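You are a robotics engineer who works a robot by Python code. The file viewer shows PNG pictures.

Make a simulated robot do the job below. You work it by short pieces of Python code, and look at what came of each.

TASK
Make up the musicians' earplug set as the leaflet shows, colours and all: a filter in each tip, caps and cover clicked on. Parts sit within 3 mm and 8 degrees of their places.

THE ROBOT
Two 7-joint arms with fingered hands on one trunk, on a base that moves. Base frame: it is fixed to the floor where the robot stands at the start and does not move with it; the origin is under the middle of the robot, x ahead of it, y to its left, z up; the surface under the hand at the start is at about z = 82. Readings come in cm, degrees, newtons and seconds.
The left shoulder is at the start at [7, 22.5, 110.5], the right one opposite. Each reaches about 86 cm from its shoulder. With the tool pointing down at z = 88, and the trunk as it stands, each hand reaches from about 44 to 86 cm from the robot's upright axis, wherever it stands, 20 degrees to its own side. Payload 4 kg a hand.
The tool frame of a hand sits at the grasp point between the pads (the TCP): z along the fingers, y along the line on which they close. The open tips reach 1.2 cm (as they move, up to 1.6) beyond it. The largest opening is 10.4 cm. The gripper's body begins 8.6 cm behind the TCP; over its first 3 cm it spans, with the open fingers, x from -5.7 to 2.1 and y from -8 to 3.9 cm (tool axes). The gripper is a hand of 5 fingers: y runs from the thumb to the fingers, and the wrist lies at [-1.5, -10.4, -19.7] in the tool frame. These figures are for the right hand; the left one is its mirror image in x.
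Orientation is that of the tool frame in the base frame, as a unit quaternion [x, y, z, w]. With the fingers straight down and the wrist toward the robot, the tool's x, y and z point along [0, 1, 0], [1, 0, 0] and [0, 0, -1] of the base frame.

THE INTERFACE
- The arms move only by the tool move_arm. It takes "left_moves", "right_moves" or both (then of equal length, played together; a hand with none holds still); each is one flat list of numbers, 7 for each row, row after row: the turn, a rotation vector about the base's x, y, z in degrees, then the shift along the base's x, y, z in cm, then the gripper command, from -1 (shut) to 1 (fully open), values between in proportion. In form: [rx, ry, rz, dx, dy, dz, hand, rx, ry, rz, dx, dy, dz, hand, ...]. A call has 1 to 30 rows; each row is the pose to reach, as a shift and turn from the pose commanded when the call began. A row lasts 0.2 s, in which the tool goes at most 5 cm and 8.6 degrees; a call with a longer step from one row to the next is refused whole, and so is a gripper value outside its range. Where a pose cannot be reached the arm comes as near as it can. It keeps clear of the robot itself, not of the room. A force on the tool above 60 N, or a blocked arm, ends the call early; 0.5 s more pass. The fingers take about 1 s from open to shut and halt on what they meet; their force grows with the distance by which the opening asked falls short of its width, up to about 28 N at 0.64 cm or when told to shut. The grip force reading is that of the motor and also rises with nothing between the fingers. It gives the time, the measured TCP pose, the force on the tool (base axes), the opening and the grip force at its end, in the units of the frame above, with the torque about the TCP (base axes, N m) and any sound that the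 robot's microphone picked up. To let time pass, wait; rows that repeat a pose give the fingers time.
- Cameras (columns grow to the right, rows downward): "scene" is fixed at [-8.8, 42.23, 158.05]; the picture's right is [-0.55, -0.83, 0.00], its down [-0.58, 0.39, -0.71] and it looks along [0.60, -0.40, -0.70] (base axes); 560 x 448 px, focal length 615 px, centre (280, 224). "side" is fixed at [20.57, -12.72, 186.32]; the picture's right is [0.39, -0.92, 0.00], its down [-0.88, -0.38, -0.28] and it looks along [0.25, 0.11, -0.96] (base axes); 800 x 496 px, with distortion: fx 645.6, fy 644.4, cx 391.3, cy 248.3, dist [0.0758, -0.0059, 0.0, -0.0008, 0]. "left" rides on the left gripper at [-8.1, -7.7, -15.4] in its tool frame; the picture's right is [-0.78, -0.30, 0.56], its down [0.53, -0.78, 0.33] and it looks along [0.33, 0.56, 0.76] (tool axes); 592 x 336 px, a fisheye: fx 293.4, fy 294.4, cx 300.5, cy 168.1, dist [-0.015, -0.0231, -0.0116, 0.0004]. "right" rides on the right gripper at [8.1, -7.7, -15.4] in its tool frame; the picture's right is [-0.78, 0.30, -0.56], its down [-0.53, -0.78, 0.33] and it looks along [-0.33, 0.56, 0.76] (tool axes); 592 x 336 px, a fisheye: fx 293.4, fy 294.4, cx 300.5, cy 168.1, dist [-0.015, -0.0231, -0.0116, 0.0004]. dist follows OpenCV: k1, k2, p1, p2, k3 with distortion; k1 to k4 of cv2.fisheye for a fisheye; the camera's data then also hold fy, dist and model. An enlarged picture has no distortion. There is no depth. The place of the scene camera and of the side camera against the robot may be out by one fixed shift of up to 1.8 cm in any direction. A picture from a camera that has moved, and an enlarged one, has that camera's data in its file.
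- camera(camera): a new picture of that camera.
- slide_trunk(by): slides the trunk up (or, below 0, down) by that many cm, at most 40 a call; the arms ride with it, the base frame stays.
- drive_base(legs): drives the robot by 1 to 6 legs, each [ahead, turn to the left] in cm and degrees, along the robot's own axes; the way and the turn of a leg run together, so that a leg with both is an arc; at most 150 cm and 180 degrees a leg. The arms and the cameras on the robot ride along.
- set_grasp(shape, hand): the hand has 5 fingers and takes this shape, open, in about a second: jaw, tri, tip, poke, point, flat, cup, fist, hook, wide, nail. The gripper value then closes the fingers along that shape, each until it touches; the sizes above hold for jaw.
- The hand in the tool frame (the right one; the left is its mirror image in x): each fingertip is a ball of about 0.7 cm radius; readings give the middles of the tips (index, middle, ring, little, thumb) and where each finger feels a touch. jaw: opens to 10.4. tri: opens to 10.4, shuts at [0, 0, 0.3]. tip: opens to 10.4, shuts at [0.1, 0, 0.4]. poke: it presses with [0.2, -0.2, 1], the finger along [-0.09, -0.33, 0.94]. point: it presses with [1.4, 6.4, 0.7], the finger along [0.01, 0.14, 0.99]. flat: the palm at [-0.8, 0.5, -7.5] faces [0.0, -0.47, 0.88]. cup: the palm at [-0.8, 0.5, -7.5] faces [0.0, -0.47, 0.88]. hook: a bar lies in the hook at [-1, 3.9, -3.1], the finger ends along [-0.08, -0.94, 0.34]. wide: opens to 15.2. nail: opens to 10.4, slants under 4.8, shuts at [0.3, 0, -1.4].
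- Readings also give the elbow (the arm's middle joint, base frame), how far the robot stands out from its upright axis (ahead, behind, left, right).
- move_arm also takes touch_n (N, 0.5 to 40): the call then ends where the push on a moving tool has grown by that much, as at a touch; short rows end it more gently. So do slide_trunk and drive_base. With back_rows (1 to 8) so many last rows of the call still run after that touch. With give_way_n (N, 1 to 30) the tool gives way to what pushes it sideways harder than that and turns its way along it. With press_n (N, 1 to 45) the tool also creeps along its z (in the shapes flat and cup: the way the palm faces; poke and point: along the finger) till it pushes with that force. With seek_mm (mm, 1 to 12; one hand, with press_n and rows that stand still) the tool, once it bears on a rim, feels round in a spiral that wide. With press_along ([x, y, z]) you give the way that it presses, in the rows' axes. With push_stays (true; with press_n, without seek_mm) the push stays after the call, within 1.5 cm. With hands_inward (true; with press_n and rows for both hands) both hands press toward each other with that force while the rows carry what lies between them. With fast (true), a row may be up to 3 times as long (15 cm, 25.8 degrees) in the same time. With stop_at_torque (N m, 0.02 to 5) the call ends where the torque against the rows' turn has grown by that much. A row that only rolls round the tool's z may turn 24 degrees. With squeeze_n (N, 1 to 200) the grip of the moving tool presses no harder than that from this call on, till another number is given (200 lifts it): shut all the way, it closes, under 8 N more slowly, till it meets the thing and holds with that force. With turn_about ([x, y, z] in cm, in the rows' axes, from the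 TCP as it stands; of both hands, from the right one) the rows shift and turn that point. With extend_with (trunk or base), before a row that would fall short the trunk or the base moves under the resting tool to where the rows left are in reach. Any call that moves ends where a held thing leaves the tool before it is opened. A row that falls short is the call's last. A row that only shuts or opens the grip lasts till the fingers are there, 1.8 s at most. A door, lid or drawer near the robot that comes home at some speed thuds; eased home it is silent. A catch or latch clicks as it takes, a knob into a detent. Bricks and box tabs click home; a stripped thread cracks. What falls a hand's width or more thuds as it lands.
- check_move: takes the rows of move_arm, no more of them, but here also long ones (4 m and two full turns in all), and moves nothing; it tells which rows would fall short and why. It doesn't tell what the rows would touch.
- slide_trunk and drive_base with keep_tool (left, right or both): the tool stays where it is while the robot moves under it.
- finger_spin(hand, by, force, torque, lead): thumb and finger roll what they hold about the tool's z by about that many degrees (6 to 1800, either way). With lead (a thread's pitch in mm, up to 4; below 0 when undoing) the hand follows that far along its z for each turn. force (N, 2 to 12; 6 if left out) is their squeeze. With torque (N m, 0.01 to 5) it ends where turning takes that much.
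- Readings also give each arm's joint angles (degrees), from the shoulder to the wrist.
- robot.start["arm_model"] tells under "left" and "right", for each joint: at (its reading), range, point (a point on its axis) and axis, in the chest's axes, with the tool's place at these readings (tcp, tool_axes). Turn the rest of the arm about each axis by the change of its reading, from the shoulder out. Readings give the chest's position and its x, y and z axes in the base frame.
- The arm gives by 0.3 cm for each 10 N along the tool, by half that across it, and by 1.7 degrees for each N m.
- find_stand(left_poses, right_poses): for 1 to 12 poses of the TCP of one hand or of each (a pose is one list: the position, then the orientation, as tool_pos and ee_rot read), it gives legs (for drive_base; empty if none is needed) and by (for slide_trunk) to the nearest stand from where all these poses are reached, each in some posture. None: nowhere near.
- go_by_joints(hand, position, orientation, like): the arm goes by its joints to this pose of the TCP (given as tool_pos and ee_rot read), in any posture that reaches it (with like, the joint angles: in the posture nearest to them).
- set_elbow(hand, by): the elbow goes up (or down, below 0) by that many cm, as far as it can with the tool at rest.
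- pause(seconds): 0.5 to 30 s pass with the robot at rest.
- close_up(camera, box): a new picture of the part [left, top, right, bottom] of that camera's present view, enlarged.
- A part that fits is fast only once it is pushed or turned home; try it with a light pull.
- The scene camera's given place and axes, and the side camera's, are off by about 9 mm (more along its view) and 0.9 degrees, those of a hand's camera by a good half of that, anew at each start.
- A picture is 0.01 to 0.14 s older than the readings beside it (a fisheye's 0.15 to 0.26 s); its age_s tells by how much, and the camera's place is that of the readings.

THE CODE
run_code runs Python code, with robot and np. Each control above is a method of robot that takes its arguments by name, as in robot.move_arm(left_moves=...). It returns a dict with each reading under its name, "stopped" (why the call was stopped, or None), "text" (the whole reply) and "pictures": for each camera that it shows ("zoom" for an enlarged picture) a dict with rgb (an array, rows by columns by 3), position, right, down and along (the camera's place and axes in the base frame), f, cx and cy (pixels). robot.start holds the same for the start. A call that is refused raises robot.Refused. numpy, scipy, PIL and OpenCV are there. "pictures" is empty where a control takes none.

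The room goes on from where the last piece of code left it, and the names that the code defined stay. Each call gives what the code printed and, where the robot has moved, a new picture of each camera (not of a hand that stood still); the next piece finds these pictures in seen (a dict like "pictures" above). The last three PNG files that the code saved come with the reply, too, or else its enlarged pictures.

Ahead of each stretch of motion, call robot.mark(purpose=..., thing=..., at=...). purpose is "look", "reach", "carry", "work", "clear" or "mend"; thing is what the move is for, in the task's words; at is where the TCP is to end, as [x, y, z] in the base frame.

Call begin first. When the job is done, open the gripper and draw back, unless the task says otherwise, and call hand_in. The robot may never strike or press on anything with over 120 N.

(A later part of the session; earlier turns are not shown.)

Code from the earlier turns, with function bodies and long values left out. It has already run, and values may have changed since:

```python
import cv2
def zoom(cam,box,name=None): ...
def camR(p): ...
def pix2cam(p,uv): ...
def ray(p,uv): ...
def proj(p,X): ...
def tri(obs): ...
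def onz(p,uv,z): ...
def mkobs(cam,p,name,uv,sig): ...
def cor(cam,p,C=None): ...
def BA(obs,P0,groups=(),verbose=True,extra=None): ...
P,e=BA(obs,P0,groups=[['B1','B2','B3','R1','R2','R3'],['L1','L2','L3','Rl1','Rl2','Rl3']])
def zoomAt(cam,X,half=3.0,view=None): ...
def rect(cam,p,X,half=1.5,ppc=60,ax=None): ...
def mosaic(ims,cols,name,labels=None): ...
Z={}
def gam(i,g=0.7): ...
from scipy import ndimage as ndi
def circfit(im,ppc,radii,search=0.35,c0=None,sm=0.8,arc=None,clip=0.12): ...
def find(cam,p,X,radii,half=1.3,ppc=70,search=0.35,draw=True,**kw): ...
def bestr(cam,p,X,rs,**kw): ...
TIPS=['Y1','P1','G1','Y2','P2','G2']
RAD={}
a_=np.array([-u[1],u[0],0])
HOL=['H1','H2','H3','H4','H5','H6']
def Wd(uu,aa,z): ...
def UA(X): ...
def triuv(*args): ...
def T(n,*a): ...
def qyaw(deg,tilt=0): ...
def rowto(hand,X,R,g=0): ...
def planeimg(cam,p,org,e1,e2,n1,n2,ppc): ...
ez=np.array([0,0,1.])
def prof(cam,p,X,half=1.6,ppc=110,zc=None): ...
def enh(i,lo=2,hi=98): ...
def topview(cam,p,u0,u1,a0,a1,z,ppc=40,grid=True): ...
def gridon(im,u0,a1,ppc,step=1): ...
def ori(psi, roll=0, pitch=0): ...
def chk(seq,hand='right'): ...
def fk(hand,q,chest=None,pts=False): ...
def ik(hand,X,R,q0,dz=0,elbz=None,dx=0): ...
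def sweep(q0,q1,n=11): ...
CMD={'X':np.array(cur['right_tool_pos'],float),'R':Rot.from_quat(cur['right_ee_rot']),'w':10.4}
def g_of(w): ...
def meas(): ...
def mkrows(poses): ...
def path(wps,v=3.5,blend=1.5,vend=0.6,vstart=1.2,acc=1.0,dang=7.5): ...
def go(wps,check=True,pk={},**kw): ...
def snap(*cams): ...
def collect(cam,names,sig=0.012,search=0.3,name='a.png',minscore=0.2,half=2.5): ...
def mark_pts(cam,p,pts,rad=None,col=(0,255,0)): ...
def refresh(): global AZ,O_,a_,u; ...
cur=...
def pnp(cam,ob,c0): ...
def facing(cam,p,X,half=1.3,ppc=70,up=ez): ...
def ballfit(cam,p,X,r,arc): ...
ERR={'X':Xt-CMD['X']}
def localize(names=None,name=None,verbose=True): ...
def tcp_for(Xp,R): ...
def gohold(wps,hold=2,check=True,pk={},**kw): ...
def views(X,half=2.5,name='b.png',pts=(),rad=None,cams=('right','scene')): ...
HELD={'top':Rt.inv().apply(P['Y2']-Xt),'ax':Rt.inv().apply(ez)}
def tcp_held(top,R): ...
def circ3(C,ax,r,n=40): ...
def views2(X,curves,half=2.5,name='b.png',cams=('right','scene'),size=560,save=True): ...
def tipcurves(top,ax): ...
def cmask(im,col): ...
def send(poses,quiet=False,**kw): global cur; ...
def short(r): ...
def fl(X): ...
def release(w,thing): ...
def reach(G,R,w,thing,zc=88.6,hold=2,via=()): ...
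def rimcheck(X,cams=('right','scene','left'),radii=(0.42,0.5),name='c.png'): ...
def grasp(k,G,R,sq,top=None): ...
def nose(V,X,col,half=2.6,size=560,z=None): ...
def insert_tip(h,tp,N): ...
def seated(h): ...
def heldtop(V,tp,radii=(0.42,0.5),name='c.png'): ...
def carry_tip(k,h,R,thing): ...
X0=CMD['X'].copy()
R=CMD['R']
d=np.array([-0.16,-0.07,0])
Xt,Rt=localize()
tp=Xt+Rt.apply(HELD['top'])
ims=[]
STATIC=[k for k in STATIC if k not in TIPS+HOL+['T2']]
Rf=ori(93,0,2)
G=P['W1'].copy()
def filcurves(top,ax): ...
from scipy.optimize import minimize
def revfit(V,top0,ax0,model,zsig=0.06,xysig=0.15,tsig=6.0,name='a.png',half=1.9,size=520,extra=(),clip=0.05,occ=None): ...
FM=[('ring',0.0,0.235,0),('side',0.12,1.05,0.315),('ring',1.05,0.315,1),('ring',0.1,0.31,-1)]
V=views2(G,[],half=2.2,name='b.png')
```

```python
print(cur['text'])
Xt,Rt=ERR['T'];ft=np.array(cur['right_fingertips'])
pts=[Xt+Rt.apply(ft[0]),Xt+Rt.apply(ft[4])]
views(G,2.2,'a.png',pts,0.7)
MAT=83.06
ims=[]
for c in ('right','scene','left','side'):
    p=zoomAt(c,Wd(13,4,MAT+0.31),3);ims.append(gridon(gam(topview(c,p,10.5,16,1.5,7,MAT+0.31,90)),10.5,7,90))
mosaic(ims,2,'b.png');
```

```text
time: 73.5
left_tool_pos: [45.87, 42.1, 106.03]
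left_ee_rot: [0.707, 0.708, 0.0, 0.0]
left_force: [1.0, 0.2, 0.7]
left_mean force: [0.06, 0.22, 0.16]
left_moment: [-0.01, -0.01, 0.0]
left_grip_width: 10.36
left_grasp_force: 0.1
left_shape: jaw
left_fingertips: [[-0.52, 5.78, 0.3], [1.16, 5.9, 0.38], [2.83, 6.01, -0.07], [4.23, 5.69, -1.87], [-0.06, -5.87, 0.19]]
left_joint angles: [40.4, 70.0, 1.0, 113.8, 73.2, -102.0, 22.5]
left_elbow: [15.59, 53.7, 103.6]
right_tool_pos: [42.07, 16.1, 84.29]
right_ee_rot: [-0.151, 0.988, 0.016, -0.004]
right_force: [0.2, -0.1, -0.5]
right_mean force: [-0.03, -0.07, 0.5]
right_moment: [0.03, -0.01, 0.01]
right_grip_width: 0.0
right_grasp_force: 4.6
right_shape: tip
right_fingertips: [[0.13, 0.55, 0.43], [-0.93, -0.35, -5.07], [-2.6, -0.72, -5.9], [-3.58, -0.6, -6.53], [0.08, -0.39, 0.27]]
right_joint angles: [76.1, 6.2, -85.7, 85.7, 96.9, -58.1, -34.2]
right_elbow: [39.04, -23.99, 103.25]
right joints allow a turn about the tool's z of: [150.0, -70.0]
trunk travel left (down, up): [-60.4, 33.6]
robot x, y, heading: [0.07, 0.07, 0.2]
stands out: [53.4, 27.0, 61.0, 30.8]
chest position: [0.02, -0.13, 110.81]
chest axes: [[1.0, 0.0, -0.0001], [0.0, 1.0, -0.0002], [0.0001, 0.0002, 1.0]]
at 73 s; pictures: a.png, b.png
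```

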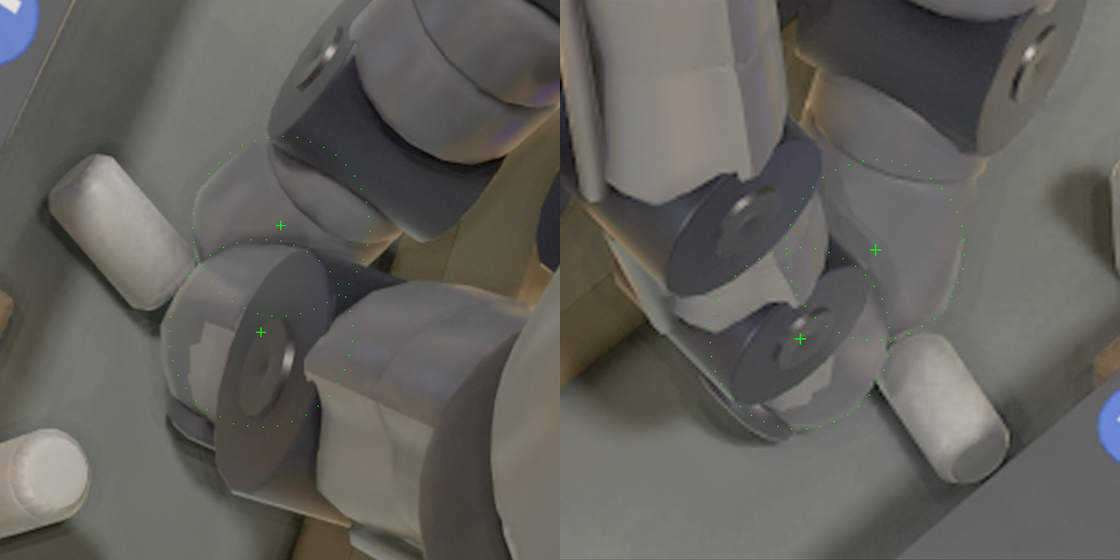

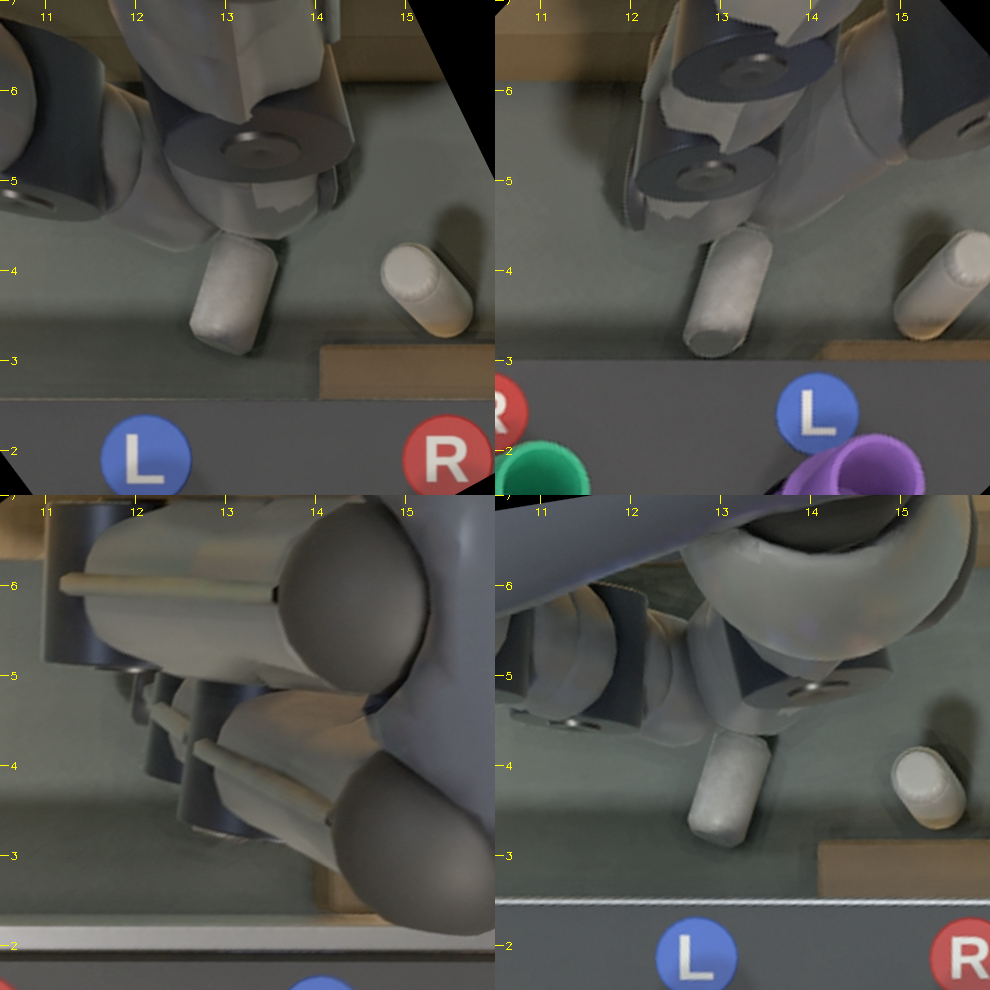

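```python
X0=CMD['X'].copy()
robot.mark(purpose='mend',thing='white filter',at=fl(X0+[0,0,4.2]))
go([(X0+[0,0,4.2],CMD['R'],0)],pk=dict(vstart=0.6,vend=0.8,acc=0.7))
cur=robot.set_grasp(shape='nail',hand='right');short(cur);print(cur['right_fingertips']);CMD['w']=10.4
Rn=ori(90,0,0)
G=P['W2'].copy();G[2]=86.0
robot.mark(purpose='reach',thing='white filter',at=fl(G))
X1=G-ERR['X'];X1[2]=87.0
ps=path([(X1,Rn,1.5)],vstart=0.5,vend=0.3,acc=0.5)
n=len(ps);ps=[(x,r_,max(1.5,10.4-(i+1)*8.9/5)) for i,(x,r_,w) in enumerate(ps)]
ps+=[(X1,Rn,1.5)]*(max(0,5-n)+5)
send(ps);print(cur['right_fingertips'])
Xt,Rt=localize();ft=np.array(cur['right_fingertips'])
pts=[Xt+Rt.apply(ft[0]),Xt+Rt.apply(ft[4])]
V=views(Xt+[0,0,1],3.0,'a.png',pts,0.7)
```

```text
t 74.6 uaz [13.06  4.79 88.55] F [0.3, 0.1, -0.3] w 0.0 gf 3.9 stop  | 
t 75.5 uaz [13.06  4.8  88.51] F [-0.4, -0.1, -0.3] w 9.52 gf 0.0 stop  | 
[[0.05, 5.63, 0.32], [-0.91, -0.34, -4.91], [-2.45, -0.72, -5.66], [-3.55, -0.68, -6.45], [-0.01, -5.68, 0.24]]
t 79.0 uaz [15.24  3.58 87.1 ] F [-0.7, 0.5, -0.6] w 1.46 gf 0.0 stop  | right_mean force: [-0.09, -0.08, 0.01]
[[0.34, 1.48, -1.3], [-0.94, -0.48, -4.7], [-2.52, -0.67, -5.51], [-3.66, -0.83, -6.19], [0.2, -1.65, -1.4]]
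marks 11/11 true-cmd [ 0.14 -0.11  0.09] [-0.07  0.08  0.33] bad []
at 79 s; pictures: scene, right, side, a.png
```

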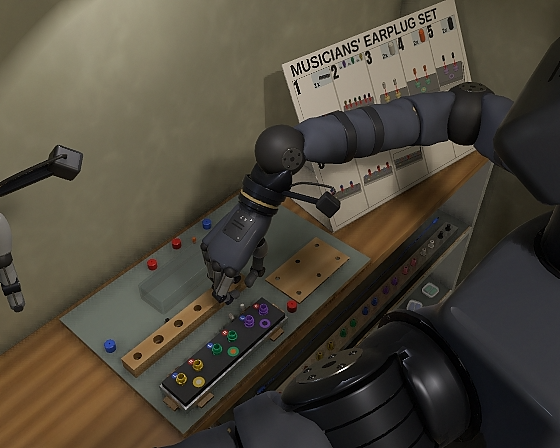

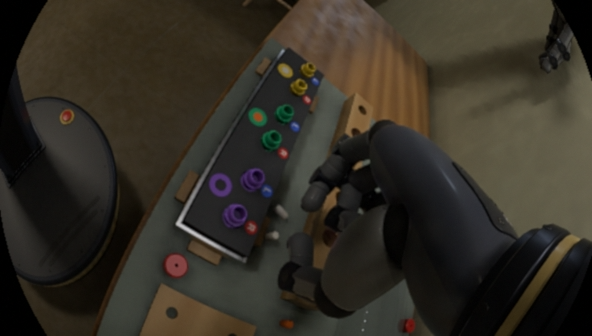

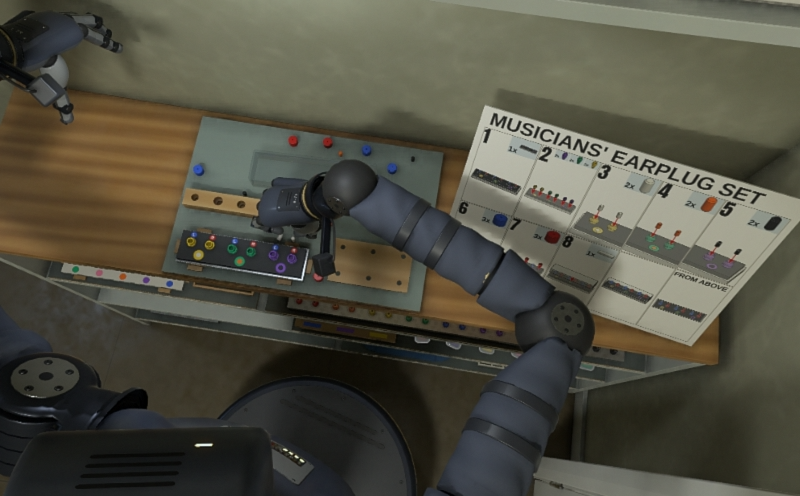

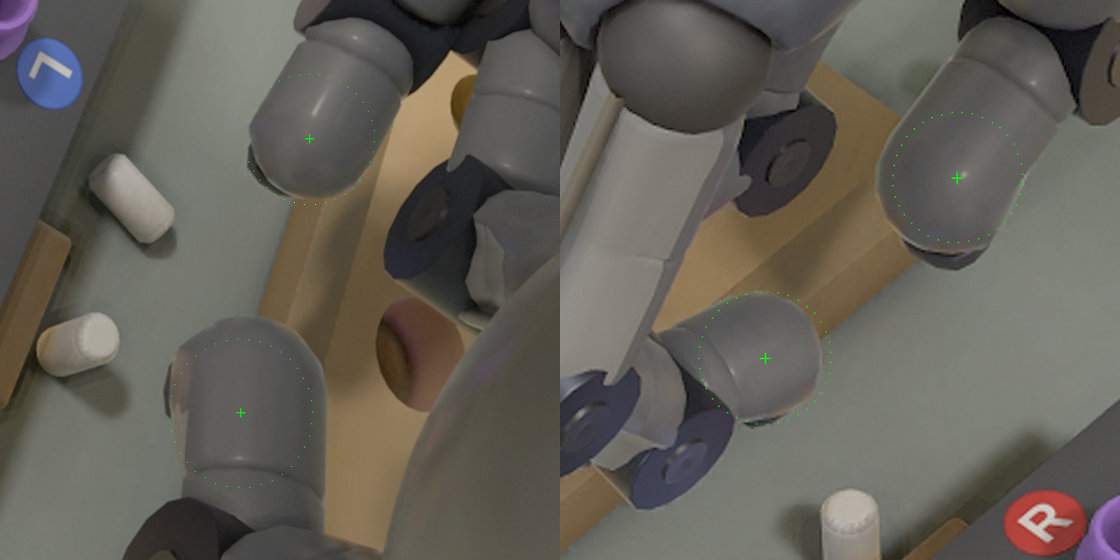

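```python
def toolview(cam,p,x0,ppc=110,y0=3.5,z0=-4,z1=1):
    im=planeimg(cam,p,Xt+Rt.apply([x0,y0,z0]),Rt.apply([0,-1,0]),Rt.apply([0,0,1]),int(2*y0*ppc),int((z1-z0)*ppc),ppc)
    return gam(im,0.55)
ZN={c:zoomAt(c,Xt+Rt.apply([0.3,0,-1.2]),3.2) for c in ('right','scene','side')}
ims=[]
for c in ZN:
    for yy in (1.4,-1.5):
        Xc=Xt+Rt.apply([0.3,yy,-1.1]);im,e1,e2=facing(c,ZN[c],Xc,1.4,150);im=gam(im,0.5).copy()
        q=cor(c,ZN[c]);o=q['position'];d=Xc-o;d/=np.linalg.norm(d)
        f=ft[0] if yy>0 else ft[4];sg=np.sign(yy)
        for dy,col in ((0,(255,0,0)),(0.35,(255,255,0)),(0.7,(0,255,0))):
            for dx in (-0.3,0,0.3):
                Pn=Xt+Rt.apply(f+[dx,-sg*dy,0.8]);v=Pn-o;v=o+v*((Xc-o)@d)/(v@d)-Xc
                cv2.circle(im,(int(v@e1*150+210),int(v@e2*150+210)),2,col,-1)
        ims.append(im)
mosaic([ims[0],ims[2],ims[4],ims[1],ims[3],ims[5]],3,'a.png');
```

```text
at 79 s; pictures: a.png
```

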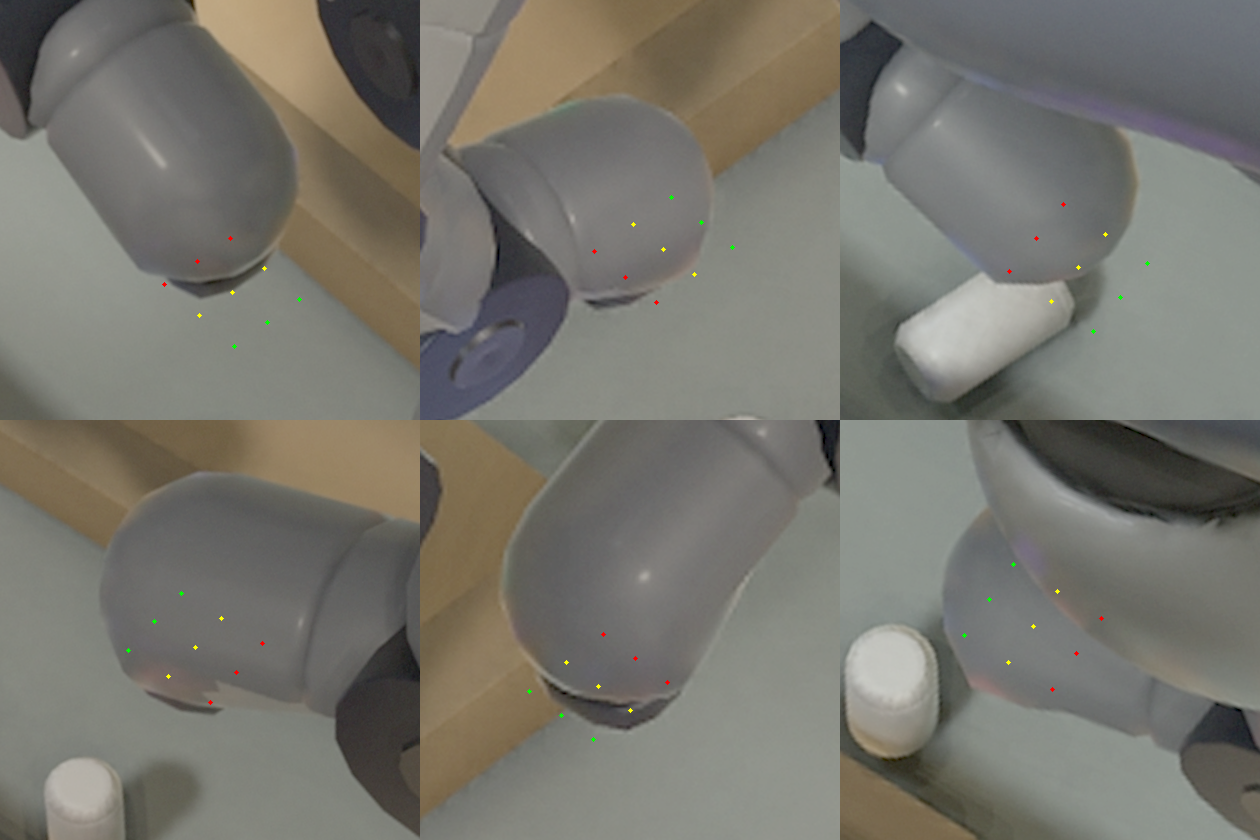

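```python
robot.mark(purpose='reach',thing='white filter',at=fl(P['W2']+[0,0,0.2]))
cur=robot.set_grasp(shape='tip',hand='right');CMD['w']=10.4
Rf=ori(90,0,3)
PINCH=np.array([0.07,0.02,0.36])
G=P['W2']+0.04*a_;G[2]=84.05
X1=tcp_for(G+[0,0,1.6],Rf)
ps=path([(X1,Rf,1.3)],vstart=0.2,vend=0.2,acc=0.1)
ps=[(x,r_,1.3) for x,r_,w in ps];ps+=[(X1,Rf,1.3)]*(10-len(ps))
send(ps);print(cur['right_fingertips'])
Xt,Rt=localize();ft=np.array(cur['right_fingertips'])
def balls(name='a.png'):
    Xt,Rt=ERR['T'];ft=np.array(cur['right_fingertips']);pts=[Xt+Rt.apply(ft[0]),Xt+Rt.apply(ft[4])]
    return views((pts[0]+pts[1])/2-[0,0,0.5],2.2,name,pts,0.7)
V=balls()
```

```text
t 82.5 uaz [15.25  3.79 86.02] F [0.1, 0.0, 0.3] w 1.14 gf 0.0 stop  | right_mean force: [-0.28, -0.14, -0.4]
[[0.11, 1.38, 0.39], [-0.86, -0.39, -4.78], [-2.52, -0.67, -5.51], [-3.59, -0.78, -6.2], [-0.08, -1.45, 0.23]]
marks 11/11 true-cmd [ 0.19 -0.04  0.07] [-0.14 -0.18  0.4 ] bad []
at 82 s; pictures: scene, right, side, a.png
```

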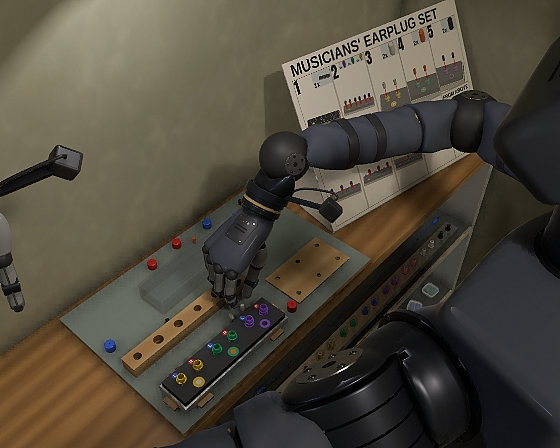

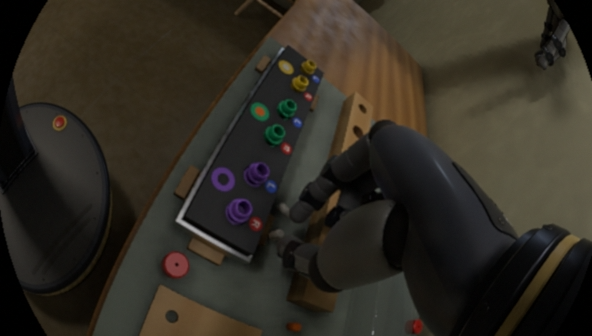

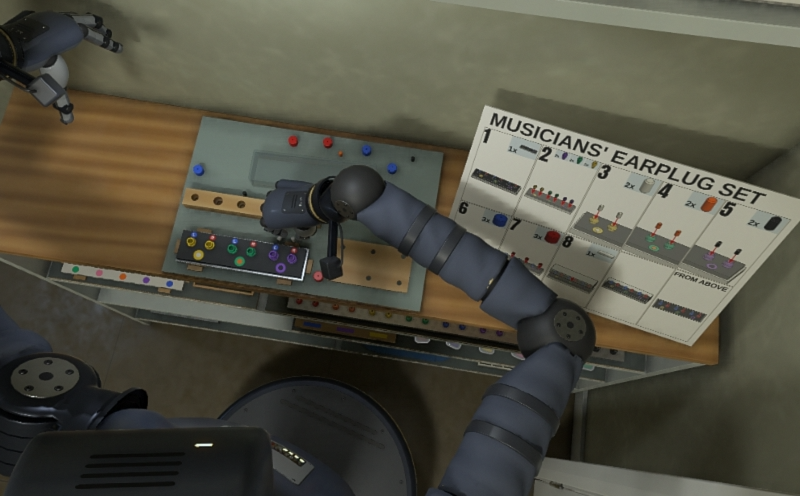

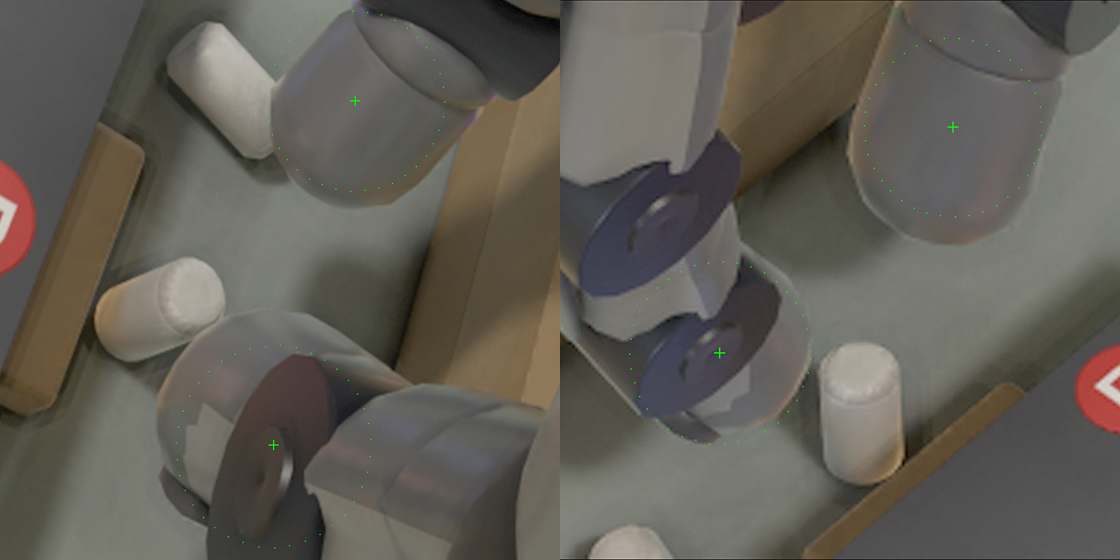

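```python
def ballfit(cam,p,X,r,arc,search=0.3):
    im,e1,e2=facing(cam,p,X,1.4,100);n=im.shape[0]
    c,s=circfit(im,100,[r],search,arc=arc,clip=0.03,sm=1.2)
    Xw=X+(c[0]-(n-1)/2)/100*e1+(c[1]-(n-1)/2)/100*e2
    v=gam(im,0.6).copy()
    for t in np.radians(np.linspace(arc[0],arc[1],20)): cv2.circle(v,(int(round(c[0]+r*100*np.cos(t))),int(round(c[1]+r*100*np.sin(t)))),1,(0,255,0),-1)
    o=cor(cam,p)['position'];d=Xw-o;return (o,d/np.linalg.norm(d)),s,v
ims=[]
for nm,f,rs,arcs in (('index',[0.1,1.25,0.39],(0.64,0.68),{'scene':(-40,100),'right':(-20,130)}),('thumb',[0.05,-1.28,0.28],(0.73,0.76),{'scene':(30,190),'right':(120,250)})):
    Xp=Xt+Rt.apply(f)
    for r_ in rs:
        a1=ballfit('scene',V['scene'],Xp,r_,arcs['scene']);a2=ballfit('right',V['right'],Xp,r_,arcs['right'])
        Xb,e=tri([a1[0],a2[0]]);print(nm,r_,Rt.inv().apply(Xb-Xt),np.round(e,3),round(a1[1],3),round(a2[1],3))
        ims+=[a1[2],a2[2]]
mosaic(ims,4,'a.png');
t_,ax=revfit({c:zoomAt(c,P['W2'],2.5) for c in ('right','scene')},P['W2'].copy(),ez.copy(),FM,name='b.png')
```

```text
index 0.64 [0.03 1.22 0.47] [0.02 0.02] 0.138 0.163
index 0.68 [0.01 1.27 0.44] [0.02 0.02] 0.137 0.17
thumb 0.73 [ 0.03 -1.27  0.33] [0.03 0.03] 0.153 0.136
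thumb 0.76 [ 0.01 -1.27  0.25] [0. 0.] 0.16 0.141
fit shift [ 0.01 -0.    0.02] tilt xy deg [1.01 0.14] score 0.85
at 82 s; pictures: a.png, b.png
```

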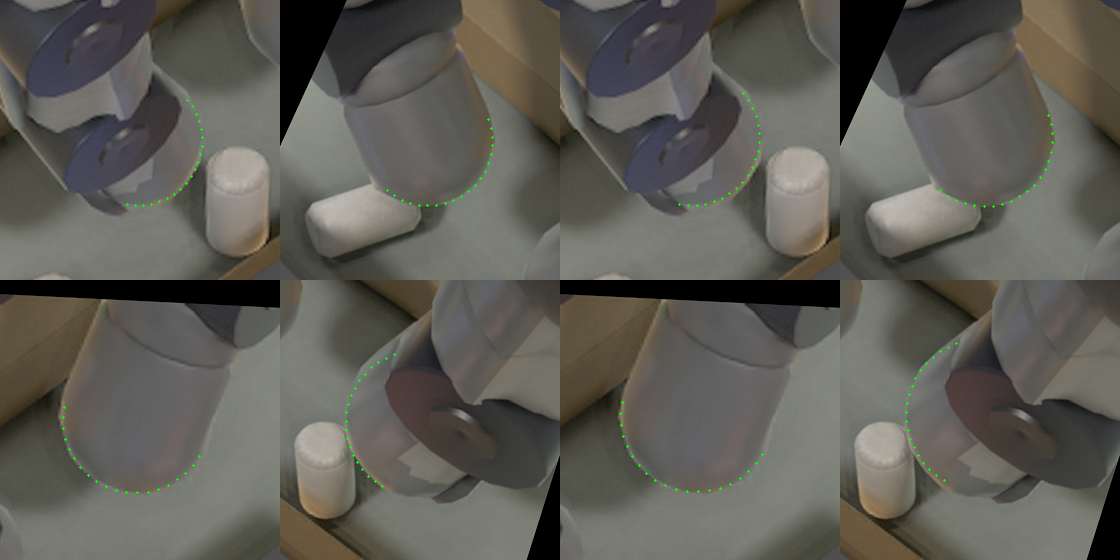

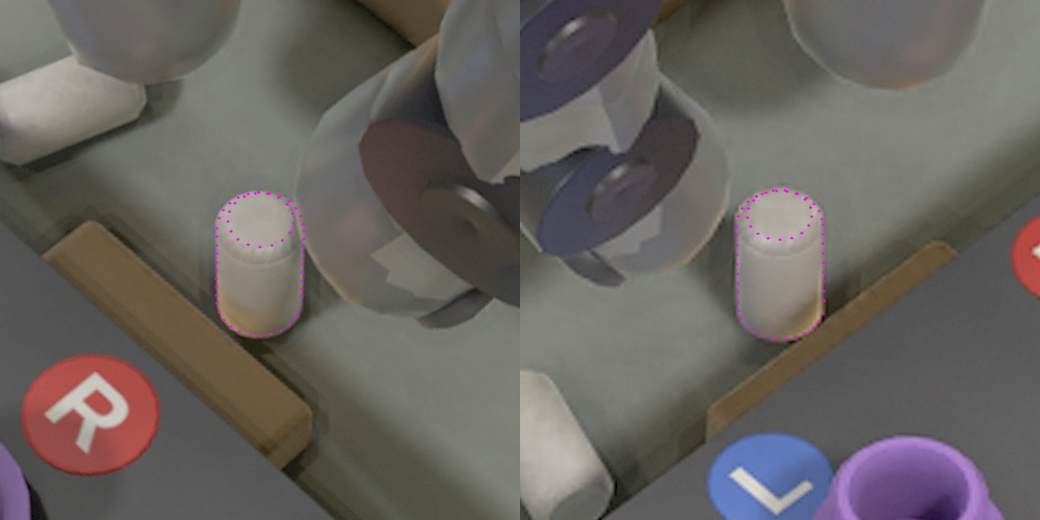

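```python
PINCH=np.array([0.04,0.03,0.36])
G=P['W2'].copy();G[2]=84.07
Xg=tcp_for(G,Rf)
gohold([(Xg+[0,0,0.9],Rf,1.3),(Xg,Rf,1.3)],hold=3,pk=dict(vstart=0.4,vend=0.2,acc=0.2))
Xt,Rt=localize();print('pinch - target',Rt.inv().apply(Xt+Rt.apply(PINCH)-G),cur['right_fingertips'])
V=balls()
```

```text
t 84.1 uaz [15.4   3.59 84.42] F [-0.6, 0.2, 0.5] w 1.18 gf 0.1 stop  | right_mean force: [0.2, -0.3, -0.08]
marks 11/11 true-cmd [ 0.11 -0.14  0.11] [-0.15 -0.14  0.41] bad []
pinch - target [ 0.1  -0.07 -0.04] [[0.11, 1.29, 0.5], [-0.86, -0.39, -4.78], [-2.52, -0.67, -5.51], [-3.59, -0.78, -6.2], [-0.01, -1.48, 0.3]]
at 84 s; pictures: scene, right, side, a.png
```

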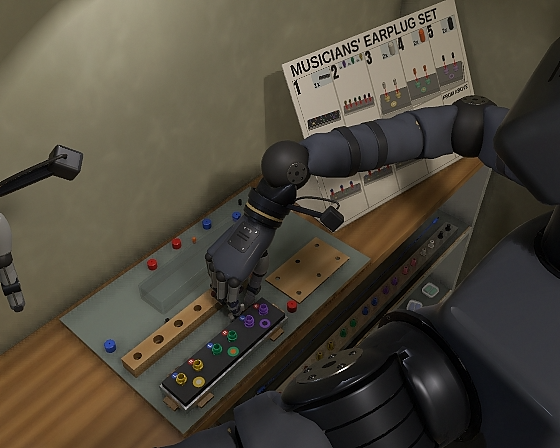

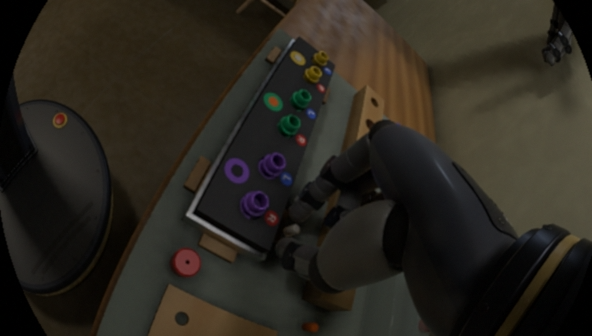

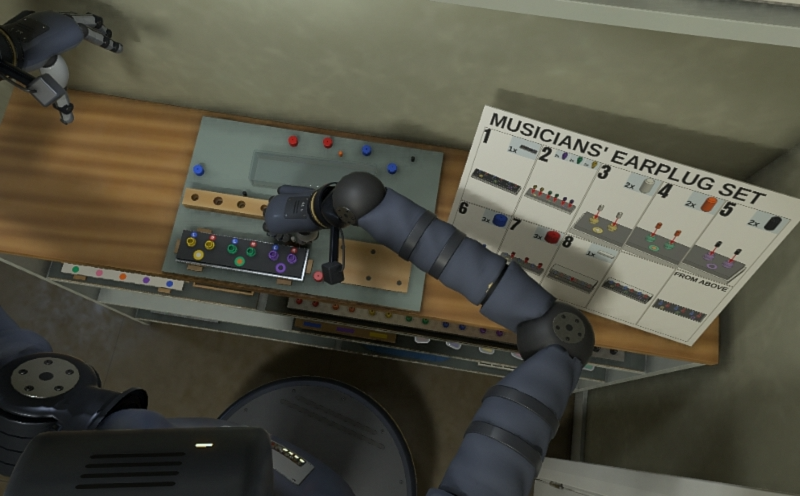

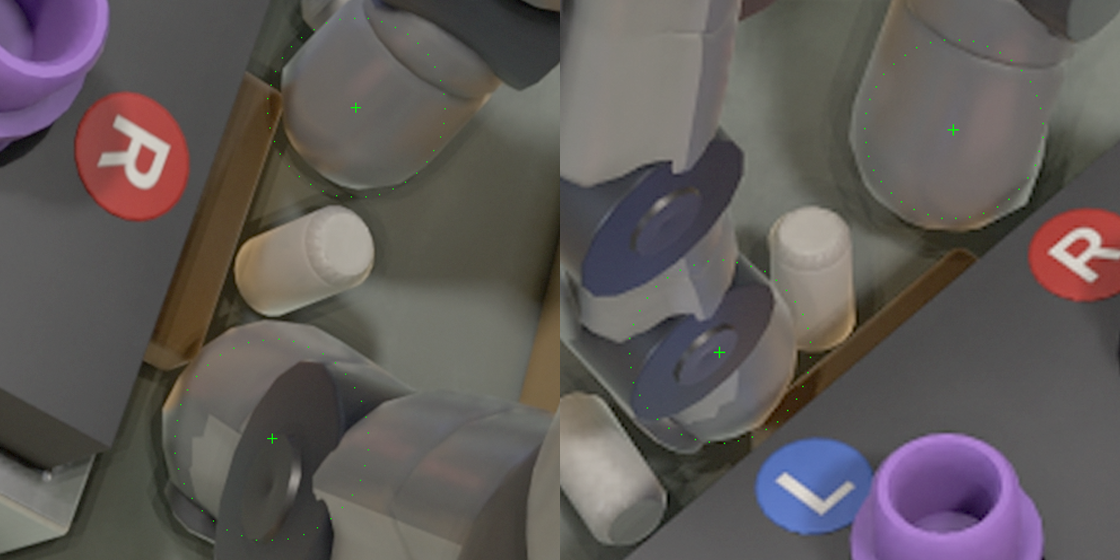

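```python
Xg=tcp_for(G,Rf)
send([(Xg,Rf,1.3)]*3)
Xt,Rt=localize();print('pinch - target',Rt.inv().apply(Xt+Rt.apply(PINCH)-G),cur['right_fingertips'])
V=balls('b.png')
def ballpos(V,w=1.3,name='a.png',arcs=None):
    Xt,Rt=ERR['T'];ims=[];out=[]
    arcs=arcs or ({'scene':(-10,100),'right':(-20,130)},{'scene':(30,190),'right':(120,250)})
    for f,r_,ar in (([0.03,w/2+0.68,0.42],0.67,arcs[0]),([0.02,-w/2-0.72,0.27],0.755,arcs[1])):
        Xp=Xt+Rt.apply(f)
        a1=ballfit('scene',V['scene'],Xp,r_,ar['scene'],0.2);a2=ballfit('right',V['right'],Xp,r_,ar['right'],0.2)
        Xb,e=tri([a1[0],a2[0]]);print('ball',Rt.inv().apply(Xb-Xt),np.round(e,3),'z %.2f'%Xb[2]);ims+=[a1[2],a2[2]];out.append(Xb)
    if name: mosaic(ims,4,name)
    return out
b=ballpos(V);print('filter in tool',Rt.inv().apply(G-Xt))
```

```text
t 84.7 uaz [15.37  3.77 84.29] F [-0.7, 0.9, 0.2] w 1.18 gf 0.1 stop  | right_mean force: [0.06, -0.34, -0.01]
marks 11/11 true-cmd [ 0.13 -0.09  0.12] [-0.15 -0.16  0.41] bad []
pinch - target [-0.03  0.03 -0.  ] [[0.11, 1.29, 0.5], [-0.86, -0.39, -4.78], [-2.52, -0.67, -5.51], [-3.59, -0.78, -6.2], [-0.01, -1.48, 0.3]]
ball [0.03 1.38 0.52] [0. 0.] z 83.99
ball [-0.03 -1.37  0.31] [0.01 0.01] z 84.06
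filter in tool [ 0.07 -0.    0.36]
at 85 s; pictures: scene, side, b.png, a.png
```

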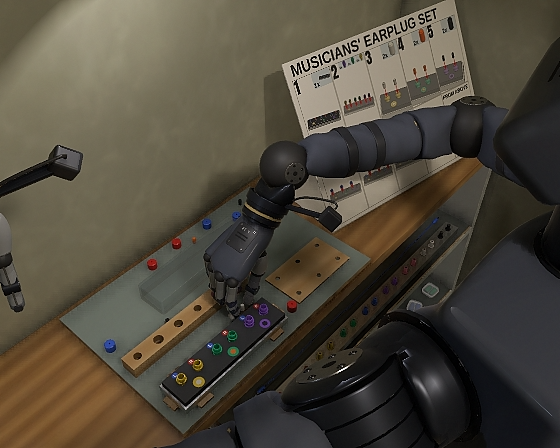

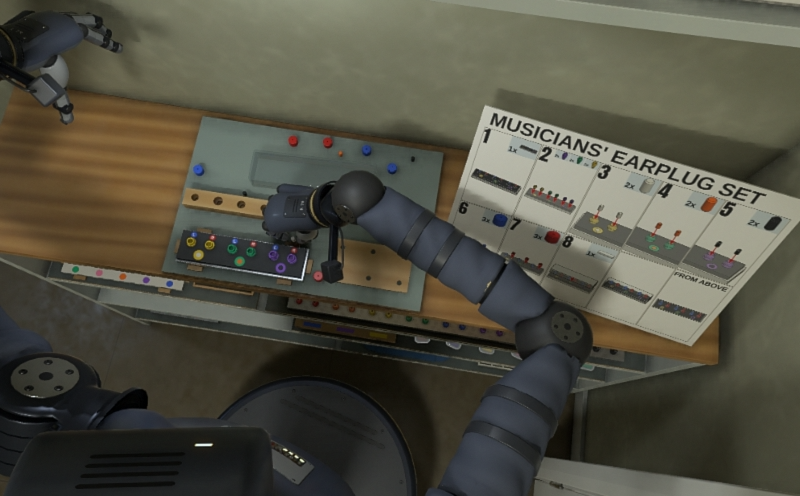

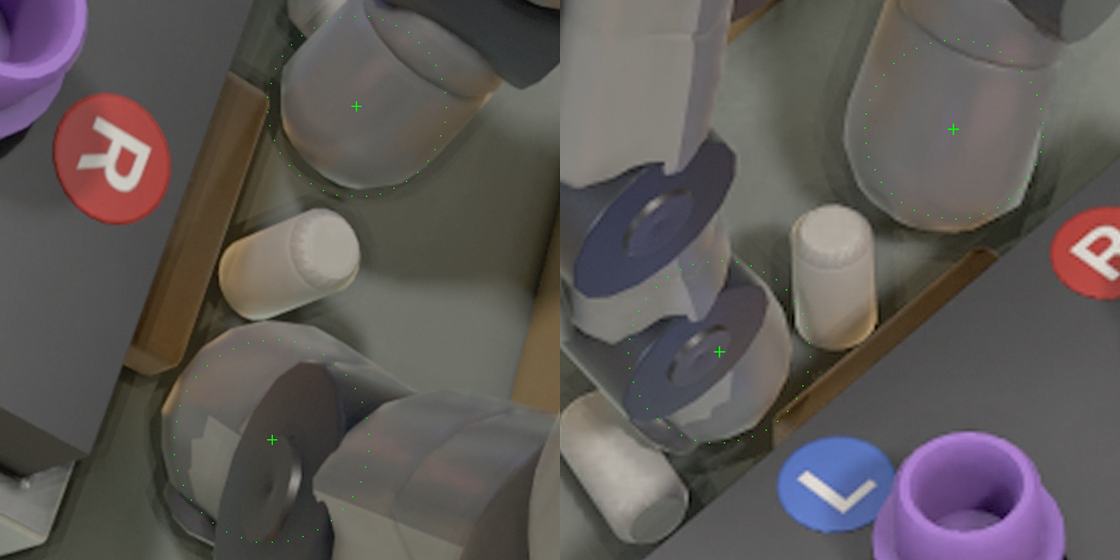

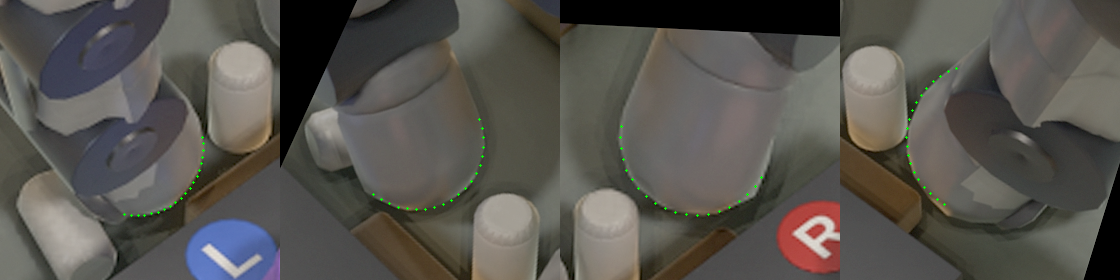

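```python
Xg=CMD['X']+Rf.apply([0.04,-0.02,0])
send([(Xg,Rf,1.3),(Xg,Rf,0.4),(Xg,Rf,0.4)],squeeze_n=2)
print(cur['right_fingertips'])
Xt,Rt=localize();print('filter in tool',Rt.inv().apply(G-Xt))
V=balls('b.png')
t_,ax=revfit(V,P['W2'].copy(),ez.copy(),FM,name='a.png')
```

```text
t 86.2 uaz [15.32  3.69 84.35] F [0.6, -1.2, 0.2] w 0.89 gf 1.8 stop  | right_mean force: [-0.09, -0.04, 0.28] / right_touch: [[0.19, 0.29, 0.32], -, -, -, [0.09, -0.28, 0.3]]
[[0.05, 0.83, 0.37], [-0.74, -0.31, -5.09], [-2.53, -0.58, -5.92], [-3.75, -0.63, -6.35], [-0.02, -1.04, 0.22]]
marks 11/11 true-cmd [ 0.14 -0.1   0.09] [-0.15 -0.16  0.41] bad []
filter in tool [0.04 0.02 0.34]
fit shift [ 0.01 -0.01  0.08] tilt xy deg [1.3  1.21] score 0.72
at 86 s; pictures: scene, right, side, b.png, a.png
```

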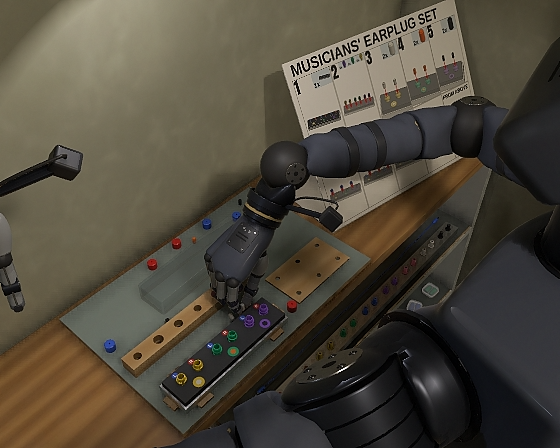

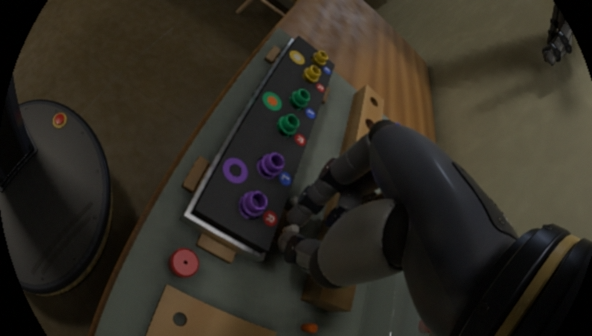

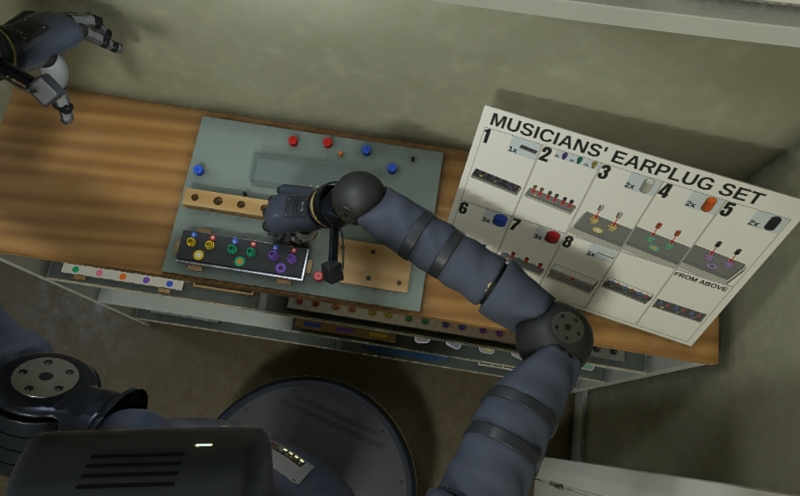

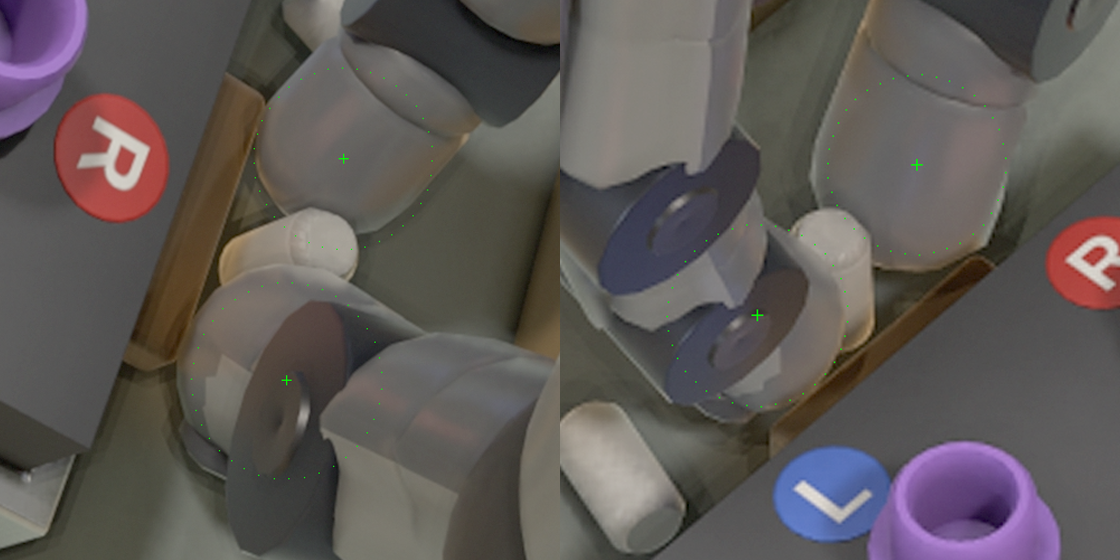

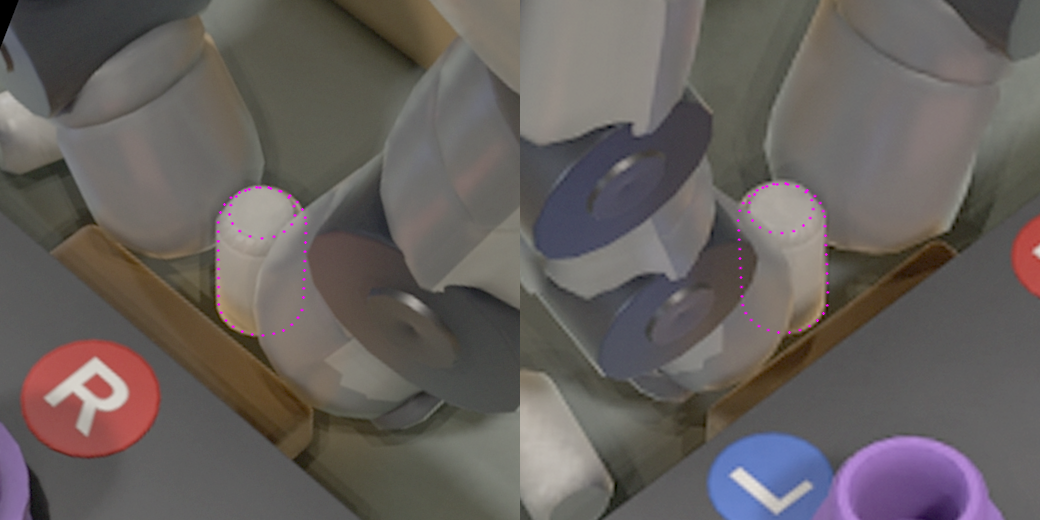

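```python
HELD['top']=Rt.inv().apply(t_-Xt);HELD['ax']=Rt.inv().apply(ez);print(HELD)
WF=0.4
def carry_fil(h,R,thing,lift=4.2,via=(),gap=0.4):
    T_=P['T'+h[1]];top=T_+(gap+1.2)*ez
    Xh=tcp_held(top,R);up=CMD['X']+[0,0,lift];ov=Xh.copy();ov[2]=max(Xh[2]+0.6,min(up[2],Xh[2]+1.0))
    robot.mark(purpose='carry',thing=thing,at=fl(Xh-[0,0,gap+0.3]))
    gohold([(up,CMD['R'],WF,1.5)]+list(via)+[(ov,R,WF),(Xh,R,WF)],hold=3,pk=dict(vstart=0.5,vend=0.3,acc=0.7,blend=1.0))
    return meas_fil(h)
def meas_fil(h,name='a.png'):
    Xt,Rt=localize()
    tp=Xt+Rt.apply(HELD['top']);ax=Rt.apply(HELD['ax']);T_=P['T'+h[1]]
    V={c:zoomAt(c,tp-0.5*ez,2.6) for c in ('right','scene')}
    t_,ax=revfit(V,tp,ax,FM,name=name,extra=[circ3(T_,ez,0.42)])
    HELD['top']=Rt.inv().apply(t_-Xt);HELD['ax']=Rt.inv().apply(ax)
    bot=t_-1.2*ax;print('bottom - rim',bot-T_,'top - rim',t_-T_);return t_,bot
t_,bot=carry_fil('H2',Rf,'white filter')
```

```text
{'top': array([0.03, 0.02, 0.11]), 'ax': array([-0.  ,  0.05, -1.  ])}
t 88.9 uaz [ 2.95  0.06 87.89] F [-0.4, 0.1, 0.0] w 0.89 gf 2.0 stop  | right_mean force: [0.2, 0.1, 0.08] / right_touch: [[0.11, 0.25, 0.28], -, -, -, [0.06, -0.31, 0.32]]
marks 3/3 true-cmd [ 0.19 -0.14  0.01] [-0.17 -0.18  0.34] bad []
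fit shift [ 0.05  0.03 -0.03] tilt xy deg [ 3.64 -0.75] score 0.72
bottom - rim [0.03 0.01 0.28] top - rim [ 0.1  -0.    1.48]
at 89 s; pictures: scene, right, side, a.png
```

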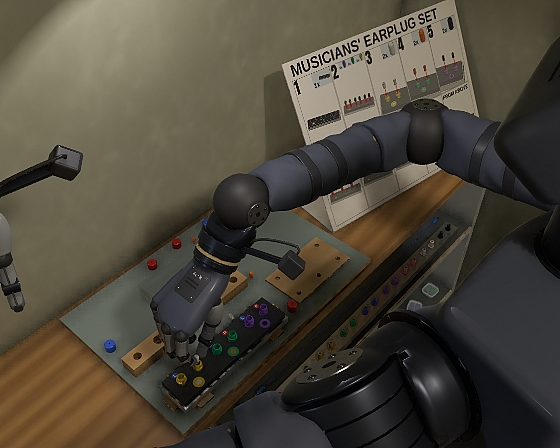

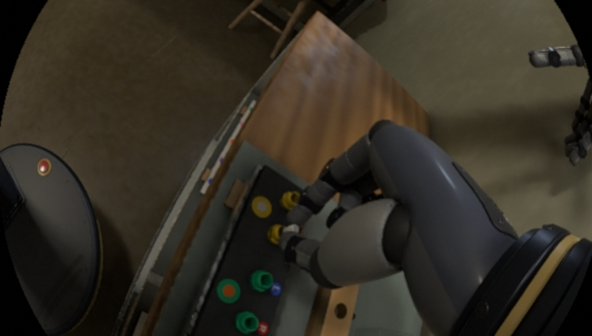

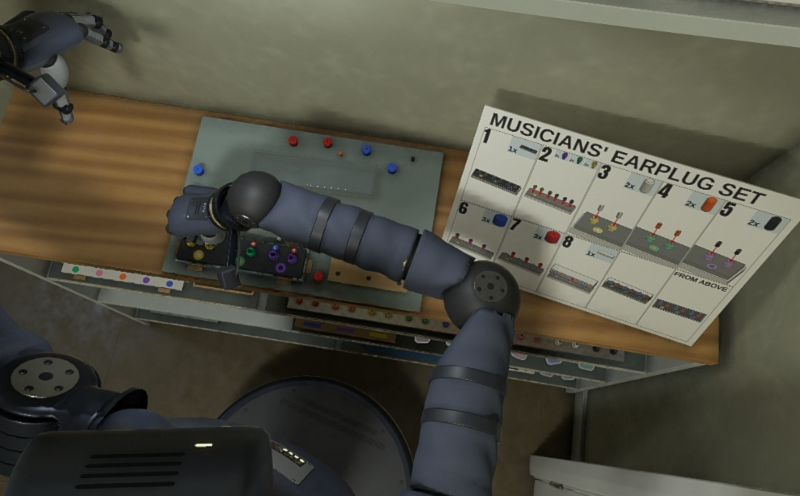

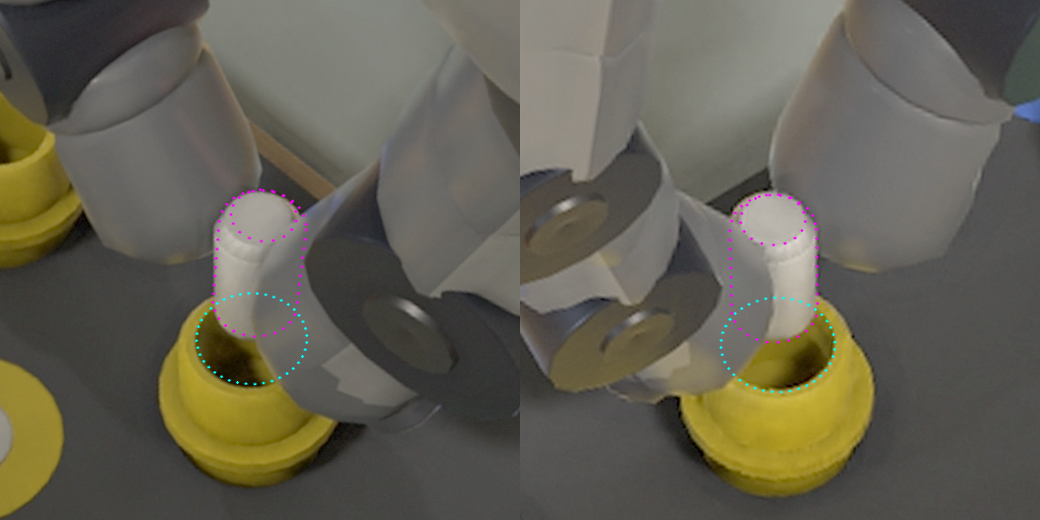

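```python
def insert_fil(h,t_,bot,depth=0.42):
    T_=P['T'+h[1]];R=CMD['R'];d=T_-(bot+0.2*(t_-bot));d[2]=0;X0=CMD['X'].copy();dz=bot[2]-T_[2]
    ps=[(X0+d-[0,0,0.05],R,WF),(X0+d-[0,0,dz*0.7],R,WF)]+[(X0+d-[0,0,dz+depth*s],R,WF) for s in (0.1,0.4,0.7,1,1,1)]
    send(ps,touch_n=2.0)
    return meas_fil(h)
t_,bot=insert_fil('H2',t_,bot)
```

```text
t 90.7 uaz [ 2.77 -0.02 87.17] F [-0.1, -0.6, 0.3] w 0.89 gf 1.9 stop  | right_mean force: [-0.25, 0.12, -0.17] / right_touch: [[0.07, 0.3, 0.32], -, -, -, [0.0, -0.31, 0.23]]
marks 3/3 true-cmd [ 0.17 -0.09  0.06] [-0.04 -0.14  0.37] bad []
fit shift [-0. -0. -0.] tilt xy deg [ 2.78 -2.25] score 0.74
bottom - rim [-0.02  0.08 -0.36] top - rim [0.04 0.03 0.83]
at 91 s; pictures: scene, right, side, a.png
```

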